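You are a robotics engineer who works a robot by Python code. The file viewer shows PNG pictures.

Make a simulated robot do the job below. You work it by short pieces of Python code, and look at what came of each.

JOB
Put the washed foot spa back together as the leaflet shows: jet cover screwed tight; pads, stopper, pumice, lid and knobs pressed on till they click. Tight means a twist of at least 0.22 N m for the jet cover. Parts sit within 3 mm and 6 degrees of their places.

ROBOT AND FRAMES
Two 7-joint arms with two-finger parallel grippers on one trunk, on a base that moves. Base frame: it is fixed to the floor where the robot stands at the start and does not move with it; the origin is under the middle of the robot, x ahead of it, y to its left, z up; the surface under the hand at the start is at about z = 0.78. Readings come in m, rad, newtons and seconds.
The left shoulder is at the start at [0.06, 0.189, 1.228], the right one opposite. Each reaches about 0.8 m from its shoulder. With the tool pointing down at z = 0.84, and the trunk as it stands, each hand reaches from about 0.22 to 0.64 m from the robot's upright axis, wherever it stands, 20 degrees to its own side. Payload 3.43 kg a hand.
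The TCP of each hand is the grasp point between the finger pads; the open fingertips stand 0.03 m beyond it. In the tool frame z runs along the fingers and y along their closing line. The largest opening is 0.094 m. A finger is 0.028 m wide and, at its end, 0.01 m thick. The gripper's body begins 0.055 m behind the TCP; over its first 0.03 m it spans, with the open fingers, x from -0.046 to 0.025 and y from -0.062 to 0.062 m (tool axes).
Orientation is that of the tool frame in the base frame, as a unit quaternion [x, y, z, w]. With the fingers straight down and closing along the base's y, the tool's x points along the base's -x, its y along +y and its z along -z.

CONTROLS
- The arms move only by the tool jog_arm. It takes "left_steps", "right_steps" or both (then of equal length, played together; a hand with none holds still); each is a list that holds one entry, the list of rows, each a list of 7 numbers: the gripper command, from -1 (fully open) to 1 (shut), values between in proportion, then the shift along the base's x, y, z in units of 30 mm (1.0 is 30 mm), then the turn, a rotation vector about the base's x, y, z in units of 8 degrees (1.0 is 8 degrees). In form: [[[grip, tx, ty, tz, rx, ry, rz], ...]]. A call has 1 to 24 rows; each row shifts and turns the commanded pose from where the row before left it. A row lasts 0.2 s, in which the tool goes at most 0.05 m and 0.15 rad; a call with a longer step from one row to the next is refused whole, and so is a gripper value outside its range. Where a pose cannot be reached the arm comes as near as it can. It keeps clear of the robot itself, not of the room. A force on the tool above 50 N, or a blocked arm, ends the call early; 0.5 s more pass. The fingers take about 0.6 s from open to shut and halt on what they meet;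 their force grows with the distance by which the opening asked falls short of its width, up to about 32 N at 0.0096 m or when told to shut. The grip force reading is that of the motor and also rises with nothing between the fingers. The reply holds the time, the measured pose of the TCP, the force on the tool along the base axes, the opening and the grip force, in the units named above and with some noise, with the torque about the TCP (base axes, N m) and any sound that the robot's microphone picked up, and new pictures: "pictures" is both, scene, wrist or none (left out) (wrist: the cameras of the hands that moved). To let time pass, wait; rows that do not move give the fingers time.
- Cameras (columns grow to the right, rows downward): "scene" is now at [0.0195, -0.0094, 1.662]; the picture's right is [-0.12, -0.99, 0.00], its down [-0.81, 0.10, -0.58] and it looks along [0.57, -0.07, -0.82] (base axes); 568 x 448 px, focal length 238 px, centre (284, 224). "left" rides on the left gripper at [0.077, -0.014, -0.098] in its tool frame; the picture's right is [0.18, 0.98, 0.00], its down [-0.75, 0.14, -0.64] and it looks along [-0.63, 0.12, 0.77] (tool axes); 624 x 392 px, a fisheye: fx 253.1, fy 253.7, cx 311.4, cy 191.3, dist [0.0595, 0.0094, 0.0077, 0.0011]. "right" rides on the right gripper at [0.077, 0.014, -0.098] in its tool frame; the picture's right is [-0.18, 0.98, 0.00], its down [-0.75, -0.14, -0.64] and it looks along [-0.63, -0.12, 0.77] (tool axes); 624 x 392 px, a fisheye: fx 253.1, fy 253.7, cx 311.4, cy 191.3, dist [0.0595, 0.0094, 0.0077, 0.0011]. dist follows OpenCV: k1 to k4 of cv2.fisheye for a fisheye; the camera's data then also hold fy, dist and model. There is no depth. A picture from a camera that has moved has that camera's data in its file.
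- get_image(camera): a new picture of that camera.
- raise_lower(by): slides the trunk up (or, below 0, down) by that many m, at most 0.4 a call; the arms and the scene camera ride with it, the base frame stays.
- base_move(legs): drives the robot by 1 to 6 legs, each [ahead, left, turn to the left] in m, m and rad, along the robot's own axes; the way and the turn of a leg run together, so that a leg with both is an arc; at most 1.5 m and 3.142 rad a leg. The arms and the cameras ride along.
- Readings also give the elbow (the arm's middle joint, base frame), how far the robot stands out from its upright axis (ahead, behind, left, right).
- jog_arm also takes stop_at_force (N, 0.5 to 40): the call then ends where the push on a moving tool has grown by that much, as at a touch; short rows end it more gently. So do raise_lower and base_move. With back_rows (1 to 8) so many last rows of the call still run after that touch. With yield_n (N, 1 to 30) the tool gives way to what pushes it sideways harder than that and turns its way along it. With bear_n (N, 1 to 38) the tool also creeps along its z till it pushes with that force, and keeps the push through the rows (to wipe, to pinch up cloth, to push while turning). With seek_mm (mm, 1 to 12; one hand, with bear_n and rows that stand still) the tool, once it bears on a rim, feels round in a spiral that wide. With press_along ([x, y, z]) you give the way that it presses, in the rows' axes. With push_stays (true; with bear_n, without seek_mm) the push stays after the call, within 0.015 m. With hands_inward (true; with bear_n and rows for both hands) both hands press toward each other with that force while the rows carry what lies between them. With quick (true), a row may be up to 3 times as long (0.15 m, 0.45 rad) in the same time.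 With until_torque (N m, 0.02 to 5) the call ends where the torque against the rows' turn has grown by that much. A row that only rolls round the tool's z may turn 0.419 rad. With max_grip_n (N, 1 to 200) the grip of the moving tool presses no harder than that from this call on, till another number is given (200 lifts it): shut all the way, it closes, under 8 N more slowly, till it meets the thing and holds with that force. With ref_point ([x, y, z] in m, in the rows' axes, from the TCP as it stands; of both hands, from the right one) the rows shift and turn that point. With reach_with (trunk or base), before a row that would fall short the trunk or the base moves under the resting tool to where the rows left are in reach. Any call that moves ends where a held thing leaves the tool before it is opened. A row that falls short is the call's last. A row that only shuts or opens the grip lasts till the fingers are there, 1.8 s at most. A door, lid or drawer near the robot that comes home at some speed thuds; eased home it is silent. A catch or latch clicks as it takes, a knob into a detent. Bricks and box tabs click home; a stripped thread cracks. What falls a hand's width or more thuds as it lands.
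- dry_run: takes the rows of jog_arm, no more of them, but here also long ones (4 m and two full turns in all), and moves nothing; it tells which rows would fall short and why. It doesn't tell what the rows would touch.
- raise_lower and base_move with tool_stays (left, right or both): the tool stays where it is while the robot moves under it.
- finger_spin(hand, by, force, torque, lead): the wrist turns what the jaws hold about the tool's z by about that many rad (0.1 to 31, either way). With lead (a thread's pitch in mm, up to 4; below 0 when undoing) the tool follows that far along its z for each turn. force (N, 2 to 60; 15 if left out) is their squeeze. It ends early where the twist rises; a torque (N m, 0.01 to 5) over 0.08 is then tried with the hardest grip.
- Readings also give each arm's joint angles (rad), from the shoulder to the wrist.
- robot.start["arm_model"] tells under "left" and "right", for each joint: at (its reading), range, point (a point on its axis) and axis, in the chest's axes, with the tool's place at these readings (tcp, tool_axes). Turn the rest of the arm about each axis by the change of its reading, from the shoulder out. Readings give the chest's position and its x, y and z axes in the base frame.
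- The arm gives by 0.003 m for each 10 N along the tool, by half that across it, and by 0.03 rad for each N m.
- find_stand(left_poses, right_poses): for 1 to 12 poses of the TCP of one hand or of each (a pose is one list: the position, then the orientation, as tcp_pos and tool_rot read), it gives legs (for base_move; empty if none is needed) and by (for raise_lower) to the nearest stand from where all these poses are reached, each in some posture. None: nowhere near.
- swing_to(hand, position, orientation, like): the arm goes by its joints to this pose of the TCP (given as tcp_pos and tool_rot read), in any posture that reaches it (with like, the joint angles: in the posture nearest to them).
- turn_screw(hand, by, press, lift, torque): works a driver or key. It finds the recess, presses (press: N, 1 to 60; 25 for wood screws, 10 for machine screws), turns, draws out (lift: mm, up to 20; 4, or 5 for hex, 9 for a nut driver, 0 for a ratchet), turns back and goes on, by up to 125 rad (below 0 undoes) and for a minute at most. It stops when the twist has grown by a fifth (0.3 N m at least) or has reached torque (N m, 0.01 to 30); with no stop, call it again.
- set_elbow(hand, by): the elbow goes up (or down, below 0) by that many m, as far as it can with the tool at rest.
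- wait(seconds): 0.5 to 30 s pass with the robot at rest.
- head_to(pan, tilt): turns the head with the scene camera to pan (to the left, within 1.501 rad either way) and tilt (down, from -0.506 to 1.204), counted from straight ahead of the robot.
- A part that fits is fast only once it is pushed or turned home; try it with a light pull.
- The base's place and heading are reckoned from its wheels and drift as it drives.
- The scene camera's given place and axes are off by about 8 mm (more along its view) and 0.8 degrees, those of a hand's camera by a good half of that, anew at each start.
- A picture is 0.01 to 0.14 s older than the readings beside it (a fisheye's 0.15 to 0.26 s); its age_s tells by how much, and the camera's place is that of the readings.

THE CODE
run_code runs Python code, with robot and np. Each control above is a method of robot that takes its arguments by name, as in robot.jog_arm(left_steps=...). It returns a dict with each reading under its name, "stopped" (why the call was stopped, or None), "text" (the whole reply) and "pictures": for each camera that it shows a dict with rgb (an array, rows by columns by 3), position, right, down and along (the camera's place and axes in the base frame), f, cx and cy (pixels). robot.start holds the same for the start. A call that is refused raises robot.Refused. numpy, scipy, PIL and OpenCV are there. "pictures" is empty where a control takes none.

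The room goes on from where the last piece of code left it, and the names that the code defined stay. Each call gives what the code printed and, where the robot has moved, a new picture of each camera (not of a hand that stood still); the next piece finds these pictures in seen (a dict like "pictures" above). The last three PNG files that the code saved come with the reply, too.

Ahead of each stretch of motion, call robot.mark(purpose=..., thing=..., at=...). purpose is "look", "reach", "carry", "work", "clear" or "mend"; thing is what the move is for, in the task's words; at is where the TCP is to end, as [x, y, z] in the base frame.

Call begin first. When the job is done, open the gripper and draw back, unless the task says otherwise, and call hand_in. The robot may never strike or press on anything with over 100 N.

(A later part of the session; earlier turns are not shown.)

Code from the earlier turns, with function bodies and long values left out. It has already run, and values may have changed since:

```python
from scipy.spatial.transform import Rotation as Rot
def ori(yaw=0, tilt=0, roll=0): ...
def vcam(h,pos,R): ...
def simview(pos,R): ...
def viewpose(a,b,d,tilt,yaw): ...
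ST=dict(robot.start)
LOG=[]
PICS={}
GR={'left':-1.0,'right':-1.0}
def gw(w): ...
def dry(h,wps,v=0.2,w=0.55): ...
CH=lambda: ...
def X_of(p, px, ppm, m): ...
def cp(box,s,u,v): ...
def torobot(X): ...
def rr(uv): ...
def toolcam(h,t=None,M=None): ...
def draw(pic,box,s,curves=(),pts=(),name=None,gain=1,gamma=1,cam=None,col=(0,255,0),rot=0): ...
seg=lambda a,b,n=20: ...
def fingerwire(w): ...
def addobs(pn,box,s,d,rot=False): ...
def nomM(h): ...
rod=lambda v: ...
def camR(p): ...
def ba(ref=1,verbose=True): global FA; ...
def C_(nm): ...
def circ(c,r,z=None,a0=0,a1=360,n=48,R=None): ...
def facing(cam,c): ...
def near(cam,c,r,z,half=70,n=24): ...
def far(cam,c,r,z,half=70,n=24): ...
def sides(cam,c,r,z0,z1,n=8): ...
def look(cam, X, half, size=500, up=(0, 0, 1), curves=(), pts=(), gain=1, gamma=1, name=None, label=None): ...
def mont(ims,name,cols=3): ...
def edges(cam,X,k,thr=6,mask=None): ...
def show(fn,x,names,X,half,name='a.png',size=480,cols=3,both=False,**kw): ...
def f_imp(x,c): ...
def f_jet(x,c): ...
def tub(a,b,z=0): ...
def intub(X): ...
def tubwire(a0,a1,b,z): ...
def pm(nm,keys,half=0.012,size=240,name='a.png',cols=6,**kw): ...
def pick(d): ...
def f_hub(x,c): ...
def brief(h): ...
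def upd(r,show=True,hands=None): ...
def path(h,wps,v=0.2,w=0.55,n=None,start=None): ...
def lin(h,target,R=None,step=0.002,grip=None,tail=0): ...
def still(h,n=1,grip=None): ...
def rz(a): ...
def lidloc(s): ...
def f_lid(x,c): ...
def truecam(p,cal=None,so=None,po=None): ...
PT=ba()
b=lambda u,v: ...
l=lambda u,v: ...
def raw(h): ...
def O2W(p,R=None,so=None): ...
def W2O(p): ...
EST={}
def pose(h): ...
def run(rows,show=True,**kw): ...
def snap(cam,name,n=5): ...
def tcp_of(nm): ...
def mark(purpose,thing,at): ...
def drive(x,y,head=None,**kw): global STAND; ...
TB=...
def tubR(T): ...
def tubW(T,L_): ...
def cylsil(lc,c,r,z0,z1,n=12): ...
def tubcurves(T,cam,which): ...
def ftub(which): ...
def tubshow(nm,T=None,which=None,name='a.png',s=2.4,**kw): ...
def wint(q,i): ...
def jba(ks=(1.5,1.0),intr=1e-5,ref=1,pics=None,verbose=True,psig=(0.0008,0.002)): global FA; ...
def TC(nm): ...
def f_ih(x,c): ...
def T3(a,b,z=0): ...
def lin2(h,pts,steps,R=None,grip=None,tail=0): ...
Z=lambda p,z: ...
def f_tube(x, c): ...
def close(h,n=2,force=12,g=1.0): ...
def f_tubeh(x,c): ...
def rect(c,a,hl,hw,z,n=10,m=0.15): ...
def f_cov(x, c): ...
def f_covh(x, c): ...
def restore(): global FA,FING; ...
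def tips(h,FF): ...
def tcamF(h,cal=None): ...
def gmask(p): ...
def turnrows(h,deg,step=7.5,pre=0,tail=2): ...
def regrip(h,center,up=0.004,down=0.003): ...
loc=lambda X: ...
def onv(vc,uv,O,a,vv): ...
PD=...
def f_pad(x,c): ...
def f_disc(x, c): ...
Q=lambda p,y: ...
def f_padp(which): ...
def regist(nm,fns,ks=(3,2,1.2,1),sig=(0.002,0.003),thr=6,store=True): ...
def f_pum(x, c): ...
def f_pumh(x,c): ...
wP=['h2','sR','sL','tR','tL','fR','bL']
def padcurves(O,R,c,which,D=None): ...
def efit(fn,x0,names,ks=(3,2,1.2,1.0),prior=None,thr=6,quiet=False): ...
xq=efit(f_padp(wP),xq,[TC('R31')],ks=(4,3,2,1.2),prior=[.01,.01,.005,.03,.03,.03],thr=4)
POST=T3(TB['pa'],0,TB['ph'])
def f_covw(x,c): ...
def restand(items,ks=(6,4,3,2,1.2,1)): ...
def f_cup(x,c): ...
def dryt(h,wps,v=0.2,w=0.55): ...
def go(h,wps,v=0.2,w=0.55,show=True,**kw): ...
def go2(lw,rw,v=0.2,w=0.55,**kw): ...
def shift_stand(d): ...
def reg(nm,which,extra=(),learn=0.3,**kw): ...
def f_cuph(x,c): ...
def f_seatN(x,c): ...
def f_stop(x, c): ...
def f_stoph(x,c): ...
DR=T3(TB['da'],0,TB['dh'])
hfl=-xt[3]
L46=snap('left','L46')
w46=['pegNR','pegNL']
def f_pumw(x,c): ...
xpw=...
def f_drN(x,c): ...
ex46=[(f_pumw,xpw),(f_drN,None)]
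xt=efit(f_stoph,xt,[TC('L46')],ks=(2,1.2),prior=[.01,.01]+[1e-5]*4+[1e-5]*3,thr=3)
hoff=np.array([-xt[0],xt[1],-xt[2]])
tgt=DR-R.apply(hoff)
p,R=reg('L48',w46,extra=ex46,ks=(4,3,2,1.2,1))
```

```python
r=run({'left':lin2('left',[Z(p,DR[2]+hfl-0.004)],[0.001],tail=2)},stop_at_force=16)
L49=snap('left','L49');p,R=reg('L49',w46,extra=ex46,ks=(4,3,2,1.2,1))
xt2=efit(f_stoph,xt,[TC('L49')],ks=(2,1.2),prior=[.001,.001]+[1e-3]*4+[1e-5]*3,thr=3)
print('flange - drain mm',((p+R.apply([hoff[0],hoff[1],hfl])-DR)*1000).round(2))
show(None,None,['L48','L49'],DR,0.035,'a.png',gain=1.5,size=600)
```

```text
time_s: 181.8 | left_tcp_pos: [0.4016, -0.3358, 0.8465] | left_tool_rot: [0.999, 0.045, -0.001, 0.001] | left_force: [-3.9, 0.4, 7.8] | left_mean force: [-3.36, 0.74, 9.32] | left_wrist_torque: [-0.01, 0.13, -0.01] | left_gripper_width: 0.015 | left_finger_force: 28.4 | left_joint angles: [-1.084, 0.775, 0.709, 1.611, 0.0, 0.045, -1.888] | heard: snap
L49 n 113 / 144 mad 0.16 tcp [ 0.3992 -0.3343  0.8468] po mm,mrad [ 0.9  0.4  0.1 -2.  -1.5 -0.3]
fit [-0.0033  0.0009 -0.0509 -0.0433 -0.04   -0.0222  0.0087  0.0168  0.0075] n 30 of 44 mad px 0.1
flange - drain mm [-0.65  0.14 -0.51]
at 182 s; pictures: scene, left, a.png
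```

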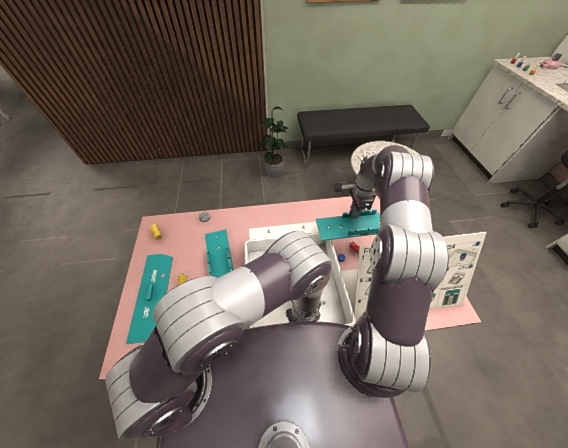

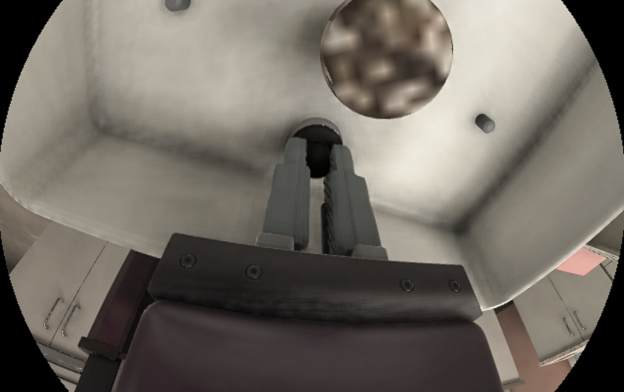

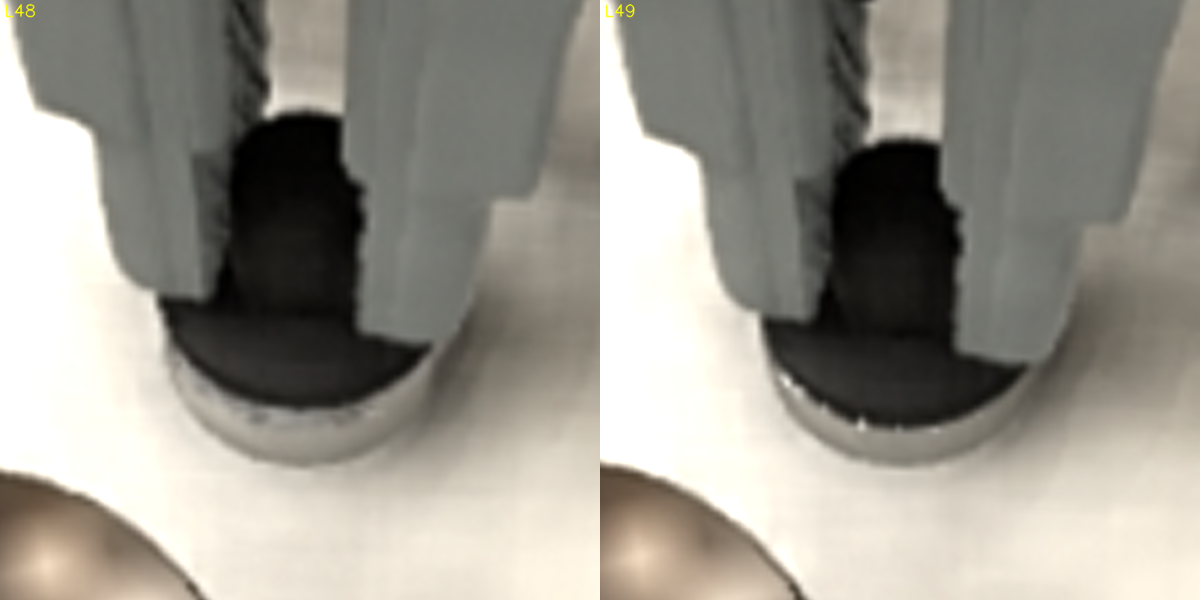

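```python
def tug(h,target=-3.0):
    F=np.array(ST.get(h+'_mean force',ST[h+'_force']) if (h+'_mean force') in LOG[-1] else ST[h+'_force'],float)
    d=np.array([F[0]*0.00012,F[1]*0.00012,(F[2]-target)*0.0003])
    return run({h:[[GR[h],*(d/2/0.03).tolist(),0,0,0]]*2+still(h,4)})
r=tug('left')
a1=np.arctan2(*(PT['padh1']-PT['padh2'])[[1,0]])
PV1={'L1':['h1','h2','e0','e1','sL','sR'],'L32':['h1','h2','e0','e1','sR','sL','pin','tR'],'L35':['h1','h2','e0','e1','sR','sL','pin','tR','tL']}
reg('L35',['drain','pegNL'],extra=[(f_pumw,xpw)],learn=0);EST['left']=tcp_of('L49');EST.pop('left')
f1=lambda x,c:padcurves(x[:3],rz(x[3]),c,PV1[c['name']])
xp1=efit(f1,[0.6295,-0.083,0.782,a1],list(PV1),ks=(3,2,1.2),prior=[.01,.01,.002,.03],thr=4)
show(f1,xp1,list(PV1),[0.74,-0.075,0.785],0.15,'a.png',size=520,gain=1.2)
```

```text
time_s: 183.1 | left_tcp_pos: [0.4016, -0.3358, 0.8465] | left_tool_rot: [0.999, 0.045, 0.0, 0.002] | left_force: [2.7, -1.0, -4.0] | left_mean force: [2.6, -0.9, -3.94] | left_wrist_torque: [0.01, -0.04, 0.01] | left_gripper_width: 0.015 | left_finger_force: 28.8 | left_joint angles: [-1.087, 0.768, 0.717, 1.613, -0.033, 0.04, -1.852]
L35 n 138 / 168 mad 0.15 tcp [ 0.4482 -0.2603  0.943 ] po mm,mrad [-0.2 -1.3  0.   0.1  0.  -0.1]
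fit [ 0.6285 -0.0845  0.7839 -3.0759] n 523 of 556 mad px 0.34
at 183 s; pictures: scene, a.png
```

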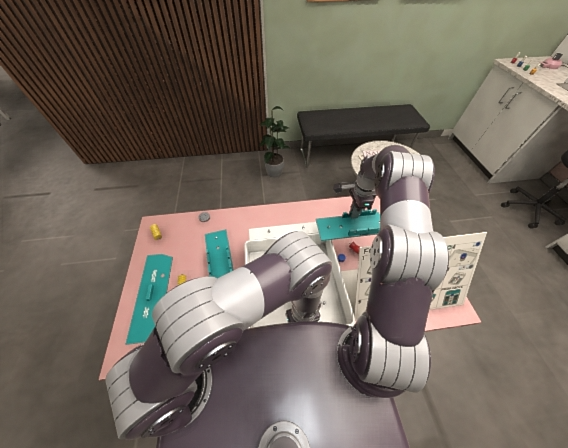

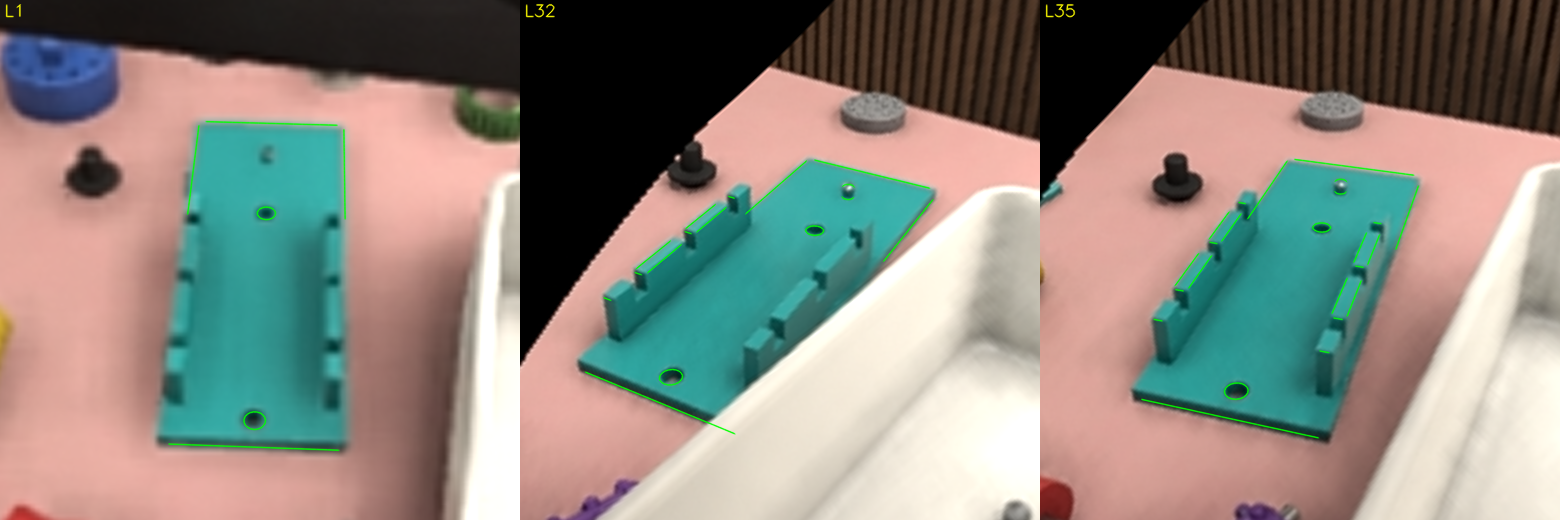

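```python
p,R=pose('left')
run({'left':still('left',2,gw(0.03))},show=False)
R50=snap('right','R50')
xq=efit(f_padp(wP),xq,[TC('R50')],ks=(3,2,1.2),prior=[.01,.01,.005,.03,.03,.03],thr=4)
FM=np.diag([-1.,1,-1])
def padtool(x): return FM@x[:3],FM@rz(x[3])@rod([x[4],x[5],0])   # pad origin and axes in the tool frame
def padgoal(x,side,up=0.):
    Ot,Rt=padtool(x);Rw=tubR(TB);Rtool=Rw@Rt.T;Ow=T3(TB['ga']+0.0,side*TB['gy'],PD['th']+up)
    return Ow-Rtool@Ot,Rot.from_matrix(Rtool)
gr,Rgr=padgoal(xq,-1);print(gr,Rgr.as_quat())
G1=xp1[:3]+rz(xp1[3])@[-0.0947,-0.040,0];y1=np.degrees(xp1[3])+180;R1_=ori(y1);print(G1,y1)
mark('carry','pads',gr)
lw=[(Z(p,0.885),None,None,0.12),((0.45,-0.31,0.94),ori(-165)),((0.60,-0.13,0.95),ori(-70)),(Z(G1,0.925),R1_),(Z(G1,0.87),R1_,None,0.12)]
rw=[((0.707,-0.60,0.99),None,None,0.012),((0.68,-0.46,0.985),ori(-45)),(Z(gr+[0.04,0,0],0.96),Rgr),(Z(gr,0.935),Rgr,None,0.1)]
r=go2(lw,rw,v=0.2,w=0.68)
R51=snap('right','R51');L51=snap('left','L51');S51=snap('scene','S51')
tubshow('R51',which=['pegFL','pegNL','pegFR','pegNR','seatT','pinL','pinR'],name='a.png')
```

```text
fit [ 0.092  -0.0406 -0.0373 -0.0083 -0.0175  0.0005] n 107 of 193 mad px 0.22
[ 0.5167 -0.4059  0.8377] [0.0378 0.9992 0.0087 0.0007]
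[ 0.7204 -0.0383  0.7839] 3.7648622385265185
time_s: 192.5 | left_tcp_pos: [0.7217, -0.0356, 0.8694] | left_tool_rot: [-0.035, 0.999, 0.003, -0.001] | left_force: [0.1, 0.3, 0.0] | left_wrist_torque: [0.01, -0.02, -0.01] | left_gripper_width: 0.0298 | left_finger_force: 0.1 | left_joint angles: [0.089, 0.979, 0.457, 1.244, -0.01, 0.459, 0.072] | right_tcp_pos: [0.5218, -0.4083, 0.9365] | right_tool_rot: [0.036, 0.999, 0.007, -0.002] | right_force: [0.5, -0.3, -1.8] | right_wrist_torque: [0.05, -0.05, 0.02] | right_gripper_width: 0.0074 | right_finger_force: 31.9 | right_joint angles: [-0.105, 0.321, 0.86, 1.848, 0.141, 0.113, -0.044]
at 193 s; pictures: scene, right, left, a.png
```

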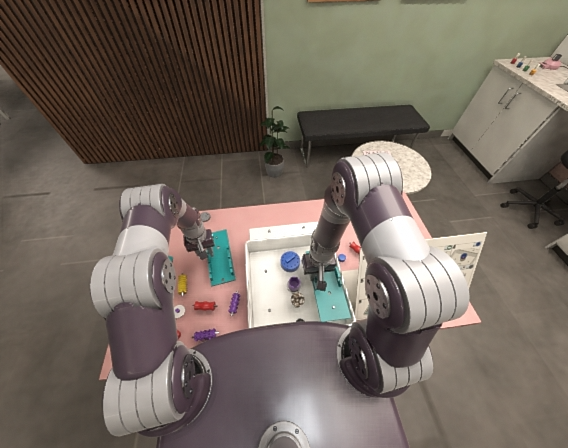

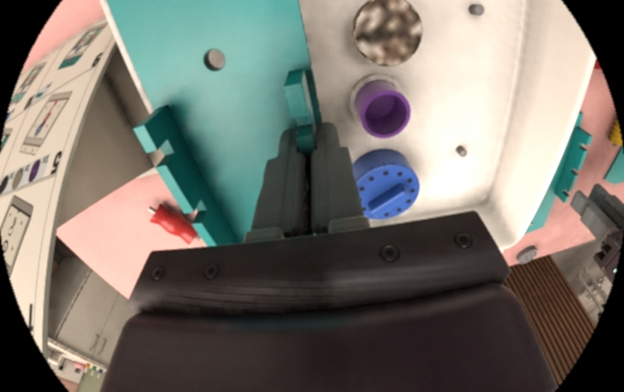

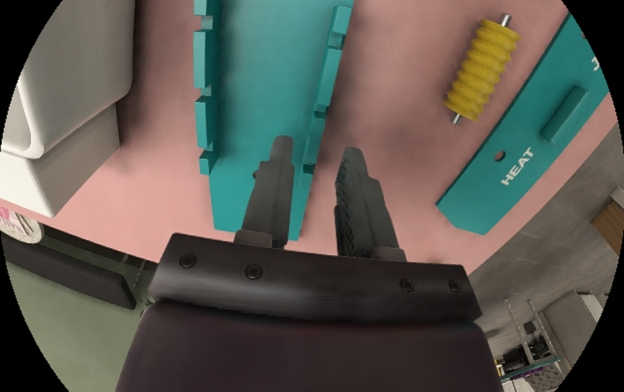

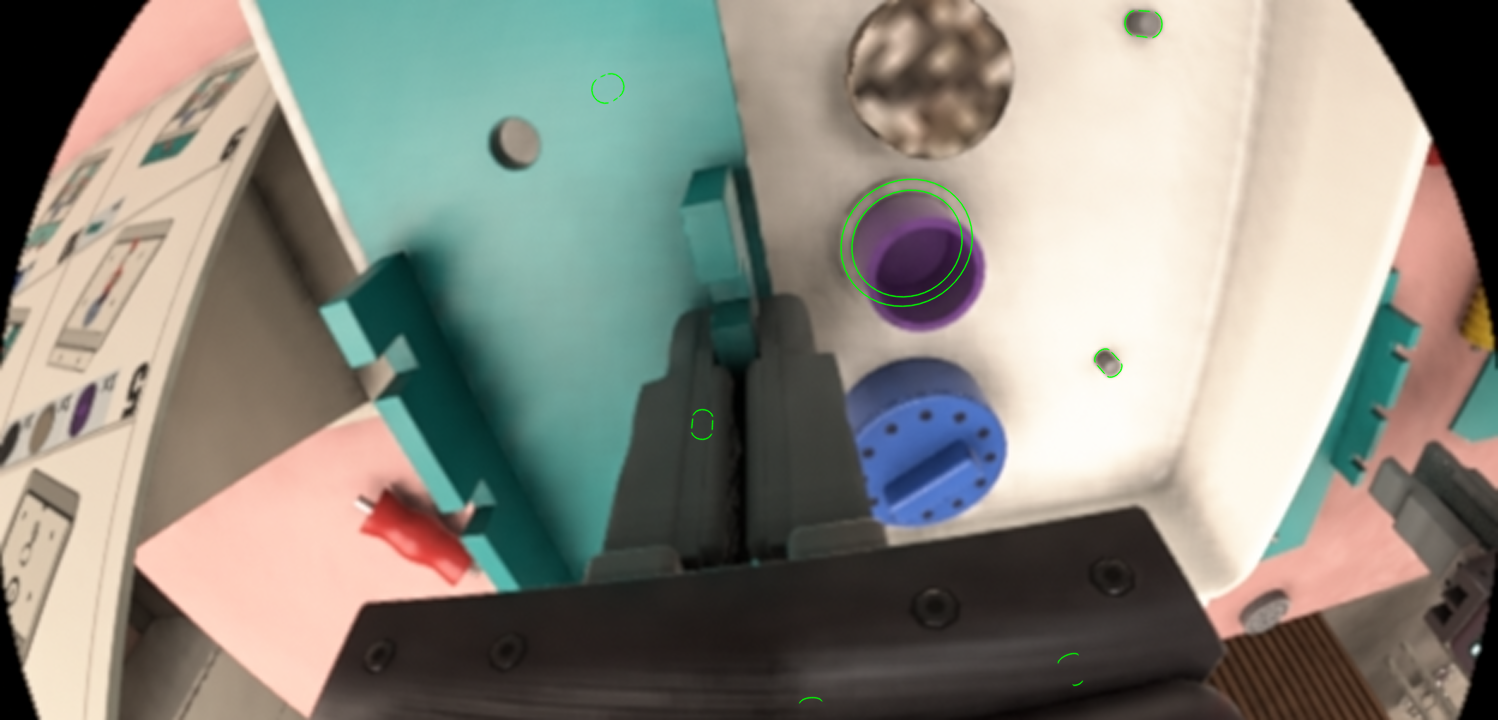

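```python
print(TB);print(PD)
p,R=reg('R51',['pegFL','pegNL'],extra=[(f_pumw,xpw)],learn=0)
print(p,R.as_rotvec(), pose('right'))
gr,Rgr=padgoal(xq,-1);print(gr,(Rgr*R.inv()).as_rotvec(degrees=True))
tubshow('R51',which=['pegFL','pegNL','pegFR','pegNR','post','jet','pinR','pinL'],s=2.2)
```

```text
{'x': np.float64(0.6367341697251911), 'y': np.float64(-0.3549572386843516), 'yaw': np.float64(-0.08392272855611459), 'zf': np.float64(0.7942424575304579), 'jro': np.float64(0.03420601808561792), 'jri': np.float64(0.029404211260423464), 'jh': np.float64(0.006278485031154342), 'sa': np.float64(-0.09496402792674484), 'sro': np.float64(0.02693342685009428), 'sri': np.float64(0.022611641887696637), 'sh': np.float64(0.007410445203787124), 'pa': np.float64(-0.16468392492571793), 'pr': np.float64(0.012891857906055676), 'ph': np.float64(0.03966808682328903), 'ppr': np.float64(0.003919252258555768), 'pph': np.float64(0.04683020107220355), 'da': np.float64(-0.23430235207235303), 'dro': np.float64(0.01706078468908828), 'dri': np.float64(0.010111370496613151), 'dh': np.float64(0.009893120472203303), 'shr': np.float64(0.0029416030665709732), 'shh': np.float64(0.02216342566594228), 'ga': np.float64(-0.022936610832093286), 'gb': np.float64(-0.17483122598803316), 'gy': np.float64(0.09996184044579255), 'gr': np.float64(0.004784553179994957), 'gh': np.float64(0.010645594507542771), 'ka': np.float64(0.10788315298633315), 'ky': np.float64(0.07017378345052348), 'kz': np.float64(0.8778152240610666), 'kr': np.float64(0.005862136672365072), 'kh': np.float64(0.004), 'kpr': np.float64(0.002662323460478681), 'kph': np.float64(0.014387073671537014), 'rx': np.float64(5.482066213557575e-06), 'ry': np.float64(-1.9305168524214812e-05)}
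{'u0': np.float64(0.012288738313637578), 'u1': np.float64(-0.236950236505341), 'hw': np.float64(0.0473233055938041), 'th': np.float64(0.005594040939466779), 'h2': -0.152, 'hr': np.float64(0.005477577270253169), 'pu': np.float64(-0.20029544516446116), 'pr': 0.0038, 'ph': 0.007, 'vi': np.float64(0.0362619661140837), 'vo': np.float64(0.04350653034103504), 'rh': np.float64(0.02757614864649368), 'ra': np.float64(-0.007001847757902456), 'rb': np.float64(-0.13702033425713248), 'n0': np.float64(-0.027266934850780564), 'nd': np.float64(-0.04488537765357948), 'nw': np.float64(0.008696068108681601), 'nf': 0.015}
R51 n 105 / 120 mad 0.19 tcp [ 0.5181 -0.4072  0.9367] po mm,mrad [-0.   0.1 -0.2  0.1 -0.5 -0.1]
[ 0.5181 -0.4072  0.9367] [-0.1228 -3.1373 -0.023 ] (array([ 0.5181, -0.4072,  0.9367]), Rotation.from_matrix(array([[-0.9969,  0.0782, -0.0013],
                            [ 0.0781,  0.9968,  0.0147],
                            [ 0.0024,  0.0146, -0.9999]])))
[ 0.5167 -0.4059  0.8377] [ 0.1501 -0.1906  0.1508]
at 193 s; pictures: a.png
```

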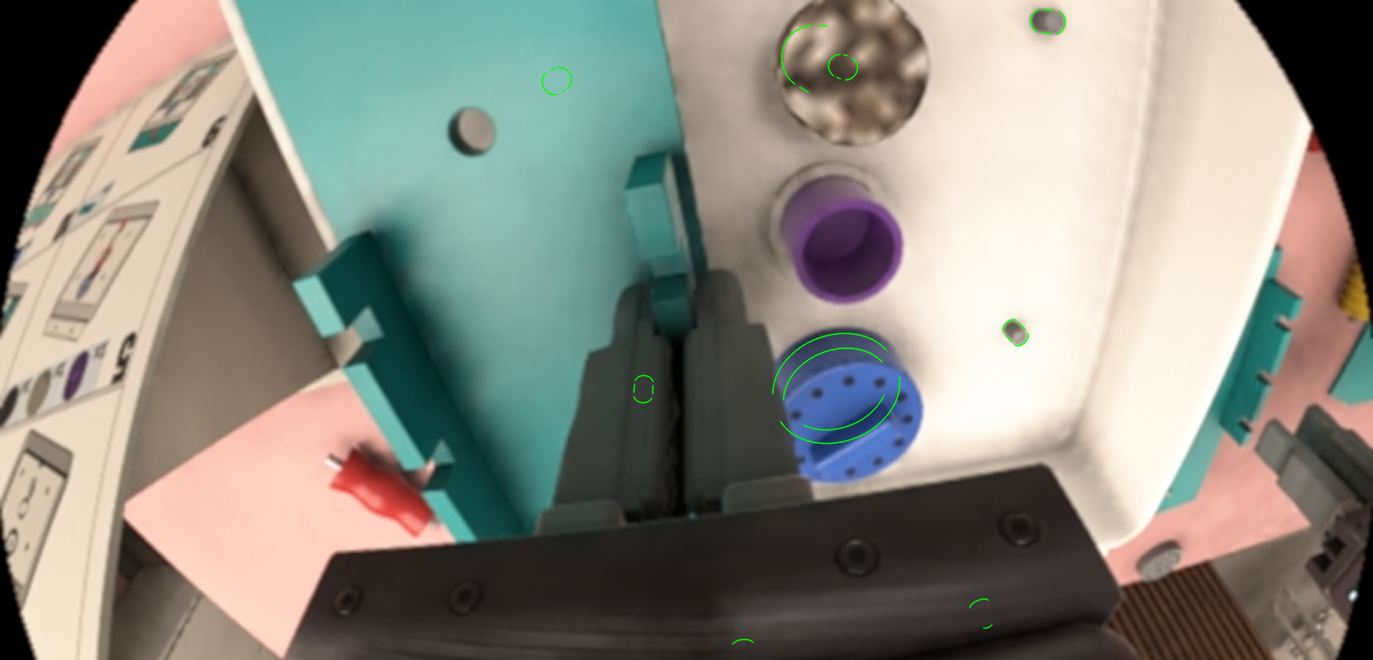

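```python
mark('carry','right pad',gr)
r=go('right',[(Z(gr,0.8530),Rgr,None,0.1)])
R52=snap('right','R52')
p,R=reg('R52',['pegFL','pegNL'],extra=[(f_pumw,xpw)],learn=0.3)
xq2=efit(f_padp(wP),xq,[TC('R52')],prior=[0.002,0.002,0.002,0.02,0.02,0.02])
for x_ in (xq,xq2):
    g_,Rg_=padgoal(x_,-1);print(g_,(g_-p)*1000,(Rg_*R.inv()).as_rotvec(degrees=True))
c=C_('R52');O,Rp=padtool(xq2);
draw(PICS['R52'],(0,0,624,300),2.2,tubcurves(TB,c,['pegFL','pegNL','pegFR','pegNR'])+padcurves(p+R.apply(O),R.as_matrix()@Rp,c,wP+['h1','pin']),cam=c,name='a.png');
```

```text
time_s: 194.2 | right_tcp_pos: [0.5213, -0.4046, 0.8518] | right_tool_rot: [0.038, 0.999, 0.011, 0.003] | right_force: [0.0, -1.3, -2.8] | right_wrist_torque: [-0.03, -0.04, -0.06] | right_gripper_width: 0.0074 | right_finger_force: 32.0 | right_joint angles: [-0.11, 0.417, 1.244, 1.414, 0.361, 0.061, -0.257]
R52 n 98 / 120 mad 0.11 tcp [ 0.516  -0.4051  0.852 ] po mm,mrad [-1.2 -1.7  1.   7.6  0.1  3.4]
fit [ 0.0919 -0.0406 -0.0374 -0.0065 -0.0103  0.0028] n 98 of 193 mad px 0.23
[ 0.5167 -0.4059  0.8377] [  0.6698  -0.8184 -14.3001] [-0.6463  0.27    0.1113]
[ 0.5168 -0.4054  0.8374] [  0.8016  -0.3262 -14.6355] [-1.063   0.1802  0.0054]
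at 194 s; pictures: scene, right, a.png
```

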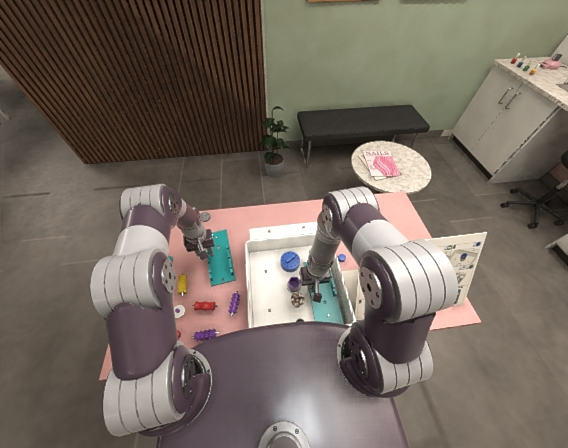

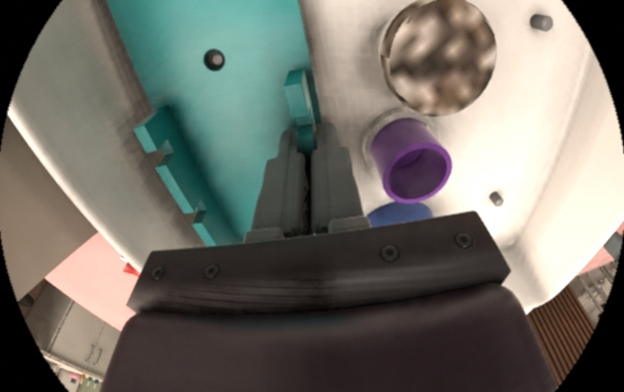

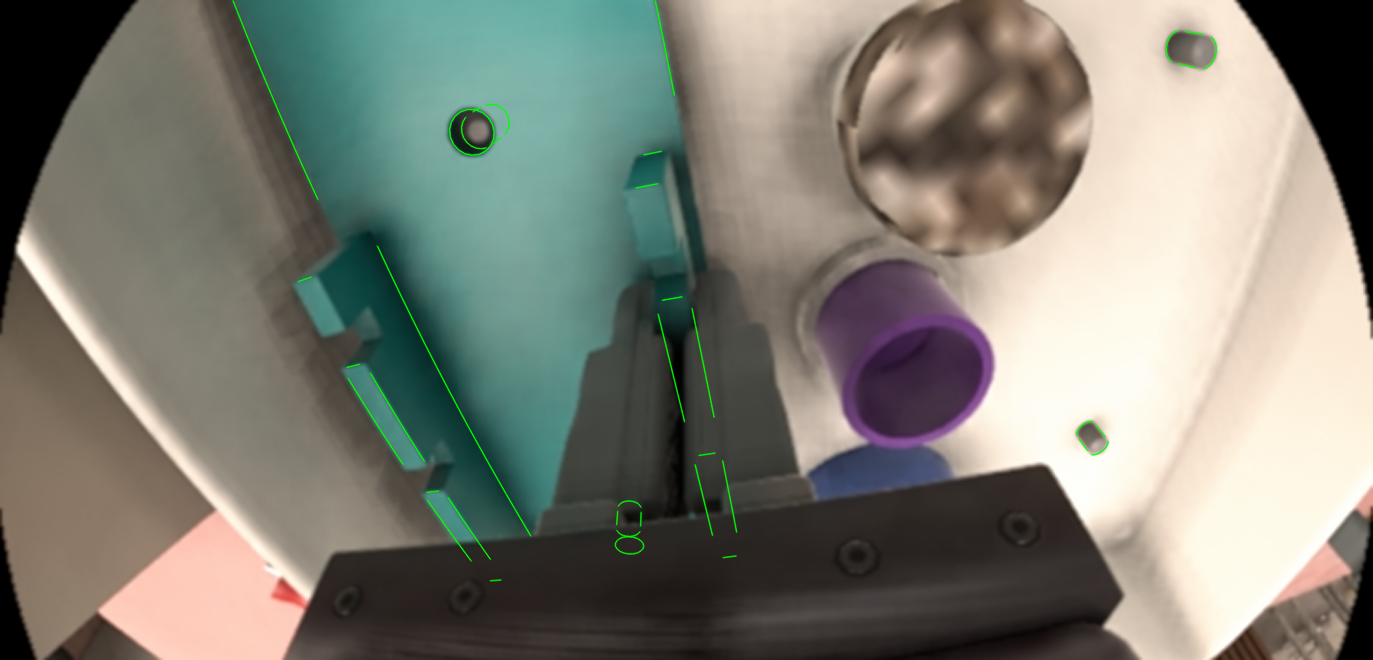

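```python
print(xpw)
c=C_('R52')
ims=[]
for X,hf_ in [(T3(TB['gb'],-0.1,0.01),0.014),(T3(TB['gb'],0.1,0.005),0.014),(T3(TB['ga'],0.1,0.005),0.014)]:
    ims.append(look(c,X,hf_,400,up=(1,0,0),gamma=0.7))
    ims.append(look(c,X,hf_,400,up=(1,0,0),gamma=0.7,curves=tubcurves(TB,c,['pegFL','pegNL','pegNR'])+padcurves(p+R.apply(O),R.as_matrix()@Rp,c,['h2'])))
ims.append(look(c,T3(TB['pa'],0,0.05),0.04,400,up=(1,0,0),curves=f_pumw(xpw,c)))
ims.append(look(c,T3(TB['sa'],0,0.02),0.04,400,up=(1,0,0),curves=tubcurves(TB,c,['seatT'])))
mont(ims,'a.png',4)
```

```text
[ 0.4725 -0.3411  0.8457  0.853   0.0241]
at 194 s; pictures: a.png
```

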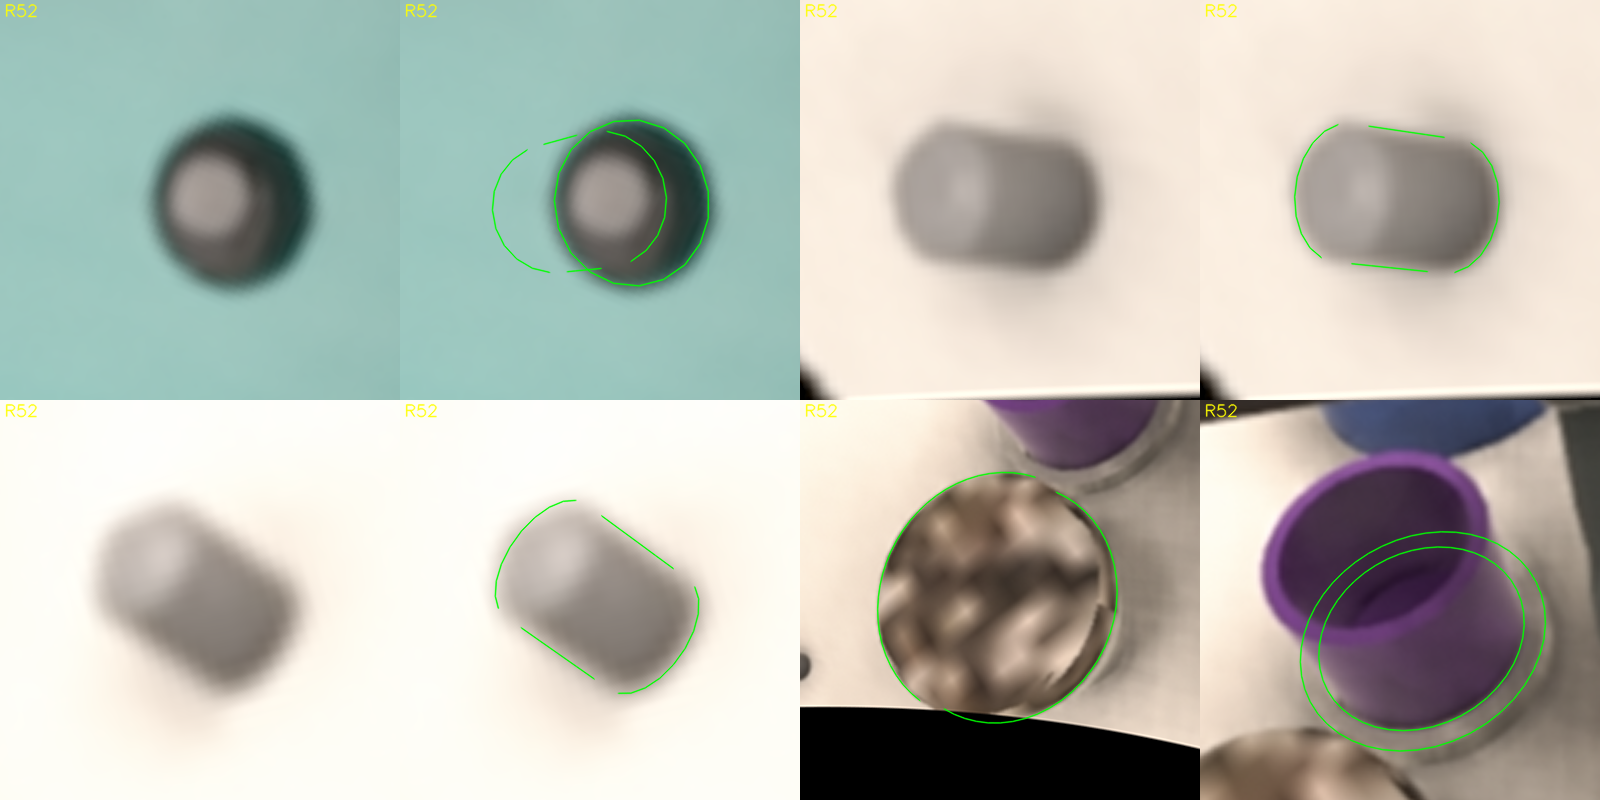

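```python
gr=np.array([0.51675,-0.4056,0.8376]);Rg2=Rot.from_rotvec(np.radians([-0.5,0.2,0.05]))*R
mark('work','right pad',gr)
rows=lin2('right',[Z(gr,0.8505),Z(gr,0.8365)],[0.001,0.002],R=Rg2,tail=2)
r=run({'right':rows},stop_at_force=6)
print(pose('right')[0])
```

```text
time_s: 196.5 | right_tcp_pos: [0.5198, -0.4058, 0.8409] | right_tool_rot: [0.035, 0.999, 0.006, -0.001] | right_force: [0.6, 0.7, -0.6] | right_wrist_torque: [0.1, -0.07, -0.12] | right_gripper_width: 0.0074 | right_finger_force: 32.0 | right_joint angles: [-0.113, 0.492, 1.19, 1.422, 0.333, 0.04, -0.229] | stopped in row 9 (right hand): the force on the tool changed by as much as was asked; the commanded pose now lies on the row's line, as far along as the tool got
STOPPED stopped in row 9 (right hand): the force on the tool changed by as much as was asked; the commanded pose now lies on the row's line, as far along as the tool got
[ 0.5158 -0.4068  0.8409]
at 196 s; pictures: scene, right
```

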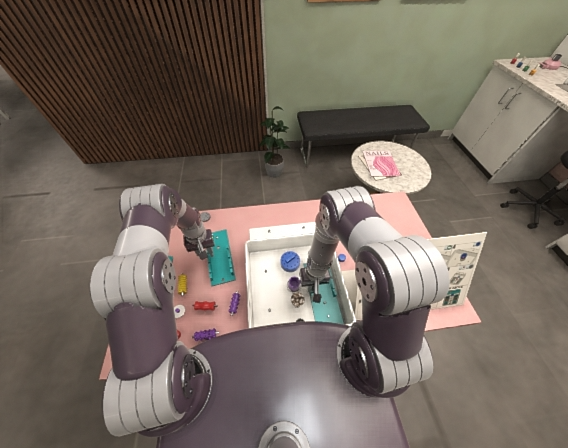

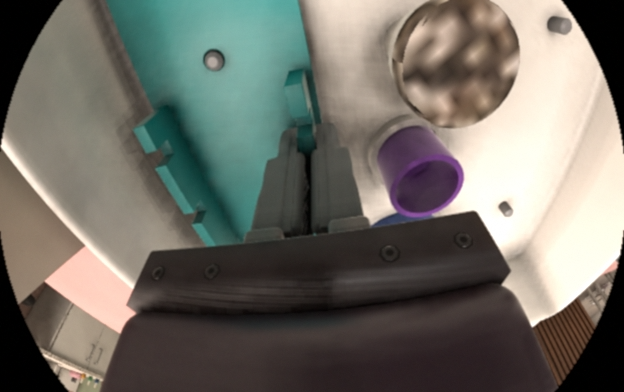

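```python
p0=pose('right')[0]
rows=[[1,0,0,-0.001/0.03,0,0,0]]*6+still('right',3)
r=run({'right':rows},stop_at_force=25)
print(pose('right')[0])
```

```text
time_s: 198.4 | right_tcp_pos: [0.5194, -0.4041, 0.8406] | right_tool_rot: [0.037, 0.999, 0.002, -0.001] | right_force: [1.0, 0.0, 15.0] | right_mean force: [2.02, -1.04, 16.02] | right_wrist_torque: [-0.19, -0.27, -0.14] | right_gripper_width: 0.0074 | right_finger_force: 32.1 | right_joint angles: [-0.119, 0.534, 1.129, 1.463, 0.318, 0.017, -0.208]
[ 0.5154 -0.4051  0.8406]
at 198 s; pictures: scene
```

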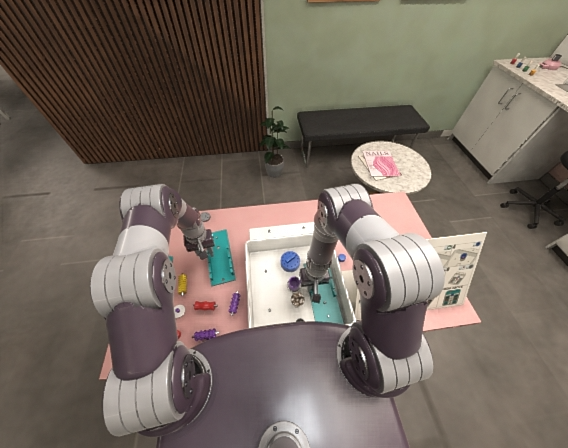

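```python
R53=snap('right','R53')
p,R=reg('R53',['pegFL','pegNL'],extra=[(f_pumw,xpw)],learn=0)
xq3=efit(f_padp(wP),xq2,[TC('R53')],prior=[0.002,0.002,0.002,0.03,0.03,0.03])
def padw(x,p,R):
    O,Rp=padtool(x);return p+R.apply(O),R.as_matrix()@Rp
def intubf(X): return (np.asarray(X)-T3(0,0,0))@tubR(TB)
Ow,Rw=padw(xq3,p,R)
for u,v in [(0,0),(-0.152,0),(0.012,0.047),(0.012,-0.047),(-0.237,0.047),(-0.237,-0.047)]:
    print(u,v,(intubf(Ow+Rw@[u,v,-PD['th']])*1000).round(1))
c=C_('R53')
draw(PICS['R53'],(0,0,624,300),2.2,tubcurves(TB,c,['pegFL','pegNL','pegFR','pegNR'])+padcurves(Ow,Rw,c,wP+['h1','pin']),cam=c,name='a.png');
draw(PICS['R53'],(100,0,380,200),5,name='b.png');
```

```text
R53 n 59 / 120 mad 0.19 tcp [ 0.5165 -0.4055  0.8386] po mm,mrad [ 0.6 -1.  -1.7  5.8 -0.1 -0.4]
fit [ 0.0921 -0.0409 -0.0369 -0.0075 -0.0179 -0.0012] n 85 of 193 mad px 0.23
0 0 [ -23.3 -100.5    1.3]
-0.152 0 [-175.3 -100.2    1.5]
0.012 0.047 [-11.2 -53.5   0.9]
0.012 -0.047 [ -11.4 -147.5    1.6]
-0.237 0.047 [-260.2  -53.     1.2]
-0.237 -0.047 [-260.4 -147.     2. ]
at 198 s; pictures: a.png, b.png
```

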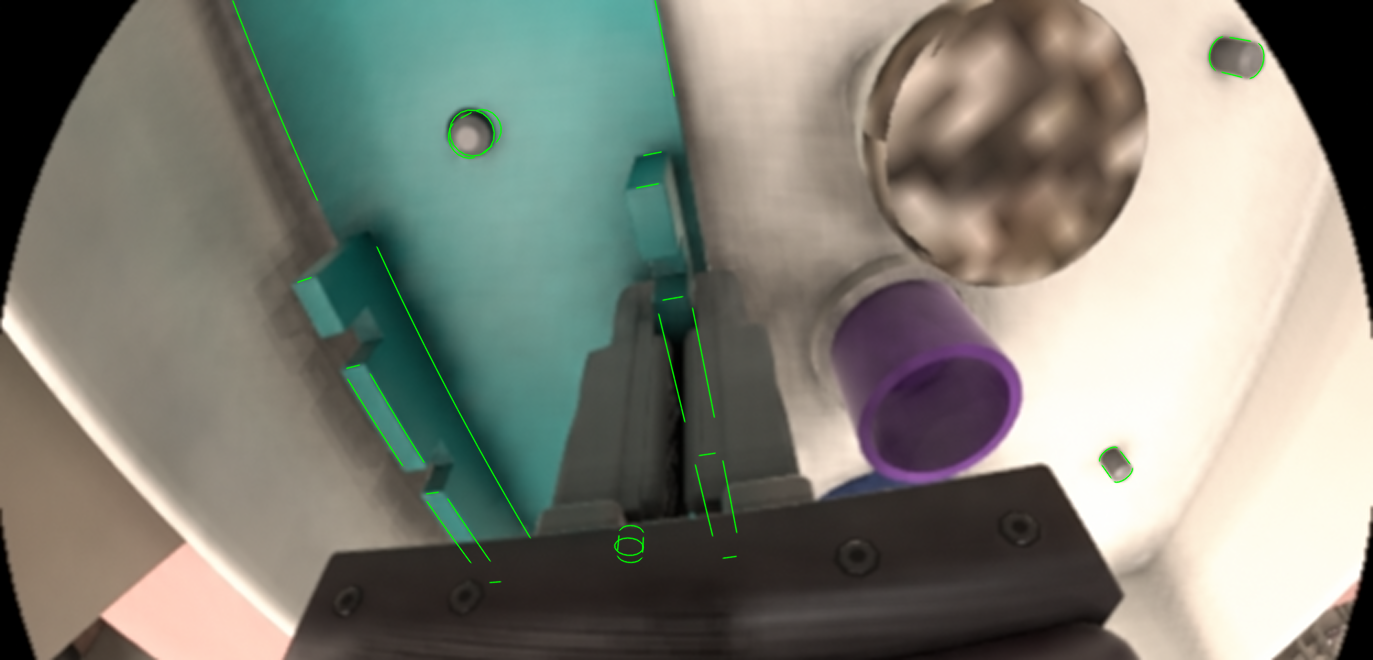

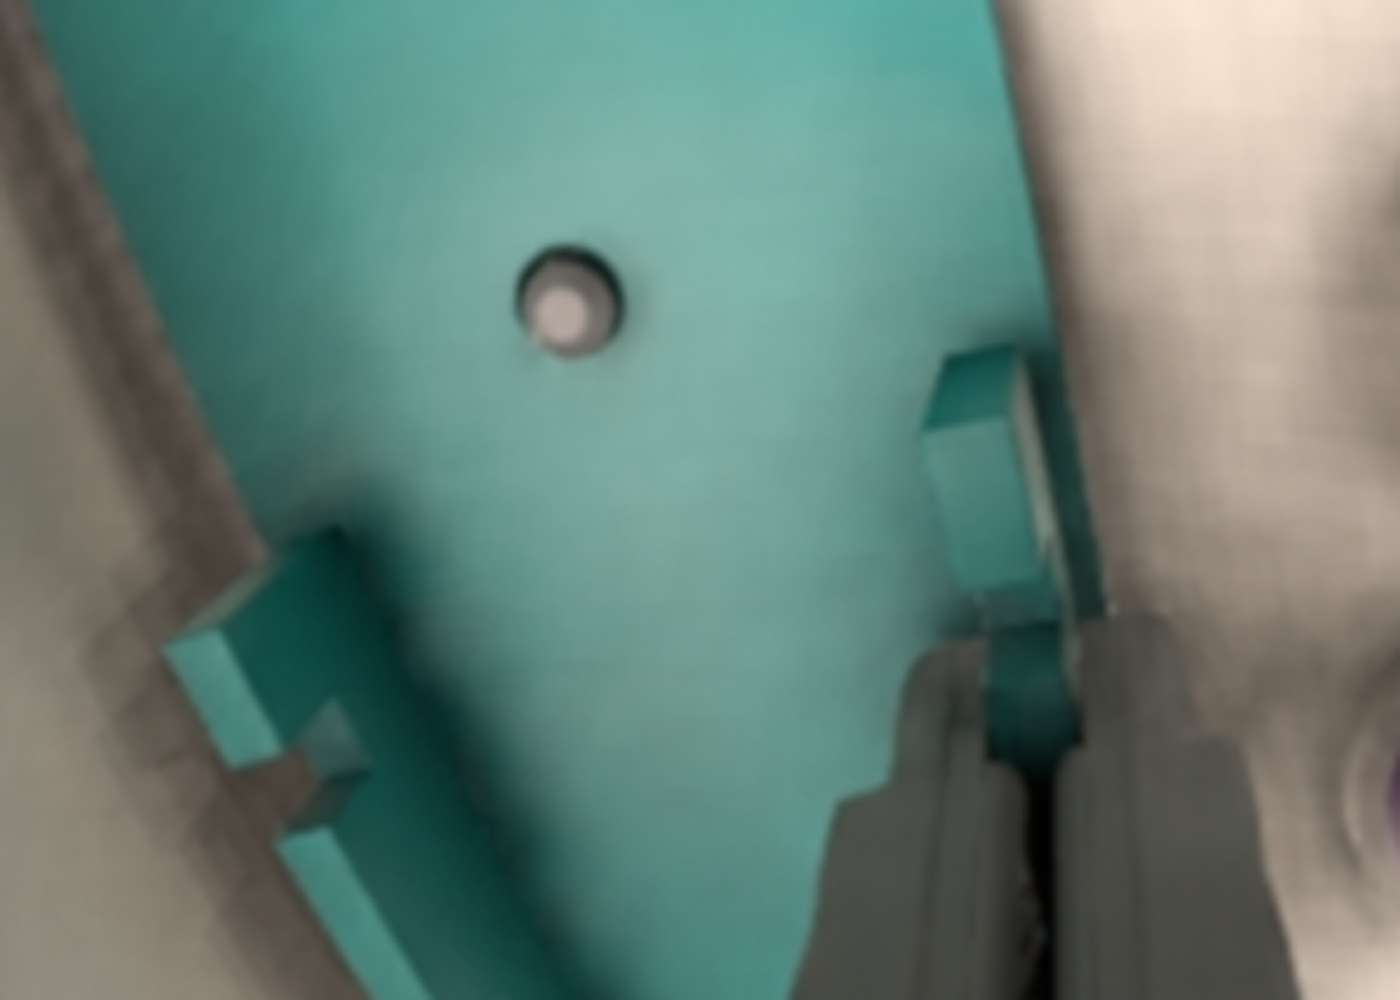

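```python
ax=tubR(TB)[:,0]
rows=[[1,0,-0.0001/0.03,-0.0003/0.03,*(ax*0.4/8).tolist()]]*4+still('right',3)
r=run({'right':rows},stop_at_force=20)
print(pose('right')[0])
```

```text
time_s: 200.0 | right_tcp_pos: [0.5193, -0.4043, 0.8405] | right_tool_rot: [0.035, 0.999, 0.01, 0.0] | right_force: [-0.2, -0.7, 15.5] | right_mean force: [1.24, -2.19, 16.95] | right_wrist_torque: [-0.67, -0.07, -0.27] | right_gripper_width: 0.0075 | right_finger_force: 31.6 | right_joint angles: [-0.108, 0.461, 1.253, 1.368, 0.337, 0.059, -0.239]
[ 0.5161 -0.4057  0.8387]
at 200 s; pictures: scene
```

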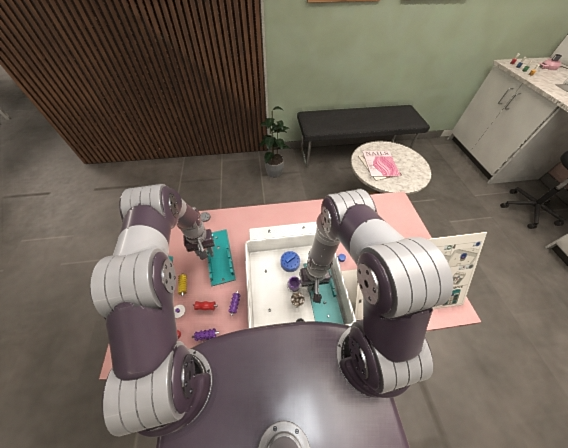

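```python
rows=[[1,-0.00005/0.03,0.00005/0.03,-0.0008/0.03,*(ax*0.3/8).tolist()]]*5+still('right',3)
r=run({'right':rows},stop_at_force=18)
print(pose('right')[0]);print(r['text'])
```

```text
time_s: 201.8 | right_tcp_pos: [0.5195, -0.4055, 0.8396] | right_tool_rot: [0.036, 0.999, 0.021, 0.002] | right_force: [-1.0, 0.3, 27.4] | right_mean force: [-0.75, 0.46, 27.6] | right_wrist_torque: [-0.75, 0.04, -0.12] | right_gripper_width: 0.0082 | right_finger_force: 32.1 | right_joint angles: [-0.087, 0.394, 1.372, 1.269, 0.4, 0.108, -0.319]
[ 0.5155 -0.4065  0.8396]
time_s: 201.8
left_tcp_pos: [0.7221, -0.0343, 0.87]
left_tool_rot: [-0.035, 0.999, 0.002, -0.001]
left_force: [0.6, -0.2, -0.3]
left_mean force: [-0.14, 0.18, 0.33]
left_wrist_torque: [0.01, 0.0, 0.02]
left_gripper_width: 0.0298
left_finger_force: 0.1
left_joint angles: [0.089, 0.984, 0.456, 1.239, -0.01, 0.463, 0.072]
left_elbow: [0.5696, -0.0404, 1.2999]
right_tcp_pos: [0.5195, -0.4055, 0.8396]
right_tool_rot: [0.036, 0.999, 0.021, 0.002]
right_force: [-1.0, 0.3, 27.4]
right_mean force: [-0.75, 0.46, 27.6]
right_wrist_torque: [-0.75, 0.04, -0.12]
right_gripper_width: 0.0082
right_finger_force: 32.1
right_joint angles: [-0.087, 0.394, 1.372, 1.269, 0.4, 0.108, -0.319]
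right_elbow: [0.4522, -0.4155, 1.3098]
right joints allow a turn about the tool's z of: [5.76, -2.793]
trunk travel left (down, up): [-0.8, 0.19]
robot x, y, heading: [0.1991, -0.2251, -0.081]
stands out: [0.552, 0.24, 0.281, 0.26]
chest position: [0.1993, -0.2223, 1.2285]
chest axes: [[0.9968, -0.0805, -0.0002], [0.0805, 0.9968, -0.0012], [0.0003, 0.0012, 1.0]]
head pan, tilt: [-0.12, 0.953]
at 202 s; pictures: scene
```

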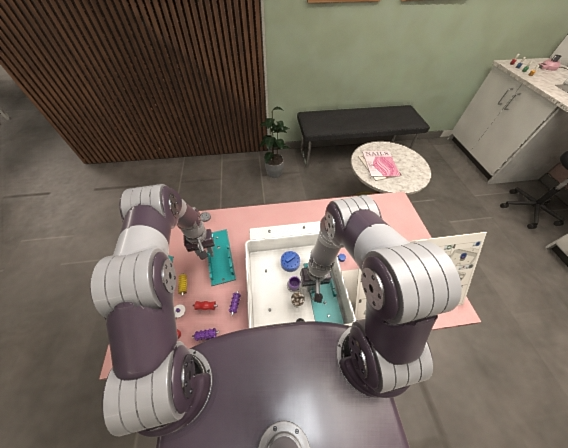

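```python
for l in LOG[-6:]: print([x for x in l['text'].split('\n') if 'heard' in x or 'sound' in x or 'time_s' in x], [k for k in l if 'hear' in k or 'sound' in k])
for l in LOG:
    if 'heard' in l['text']: print([x for x in l['text'].split('\n') if 'heard' in x or 'time_s' in x or 'stopped' in x or '_force' in x])
R54=snap('right','R54')
p,R=reg('R54',['pegFL','pegNL'],extra=[(f_pumw,xpw)],learn=0)
xq4=efit(f_padp(wP),xq3,[TC('R54')],prior=[0.002,0.002,0.002,0.03,0.03,0.03])
Ow,Rw=padw(xq4,p,R)
for u,v in [(0,0),(-0.152,0),(0.012,0.047),(0.012,-0.047),(-0.237,0.047),(-0.237,-0.047)]:
    print(u,v,(intubf(Ow+Rw@[u,v,-PD['th']])*1000).round(1))
c=C_('R54')
draw(PICS['R54'],(0,0,624,300),2.2,tubcurves(TB,c,['pegFL','pegNL','pegFR','pegNR'])+padcurves(Ow,Rw,c,wP+['h1','pin']),cam=c,name='a.png');
mont([look(C_(n_),T3(TB['gb'],-0.1,0.008),0.012,400,up=(1,0,0),gamma=0.7) for n_ in('R52','R53','R54')],'b.png')
```

```text
['time_s: 192.5'] []
['time_s: 194.2'] []
['time_s: 196.5'] []
['time_s: 198.4'] []
['time_s: 200.0'] []
['time_s: 201.8'] []
['time_s: 135.8', 'left_force: [1.3, -2.9, -3.0]', 'left_finger_force: 31.7', 'right_force: [0.0, 0.2, -2.1]', 'right_finger_force: 32.1', 'heard: snap', "stopped in row 13 (left hand): the force on the tool changed by as much as was asked; the commanded pose now lies on the row's line, as far along as the tool got"]
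['time_s: 181.8', 'left_force: [-3.9, 0.4, 7.8]', 'left_finger_force: 28.4', 'right_force: [-1.0, -1.8, -1.6]', 'right_finger_force: 32.3', 'heard: snap']
R54 n 74 / 120 mad 0.21 tcp [ 0.5163 -0.4063  0.8384] po mm,mrad [ 0.5 -1.5 -1.7  4.1 -0.5 -0.3]
fit [ 0.0917 -0.0388 -0.0345  0.0082 -0.0019  0.0066] n 57 of 193 mad px 0.27
0 0 [-23.6 -97.5   2.7]
-0.152 0 [-175.6  -99.8    3. ]
0.012 0.047 [-12.3 -50.4   4.8]
0.012 -0.047 [ -10.9 -144.3    0.6]
-0.237 0.047 [-261.3  -54.2    5.3]
-0.237 -0.047 [-259.9 -148.1    1.1]
at 202 s; pictures: a.png, b.png
```

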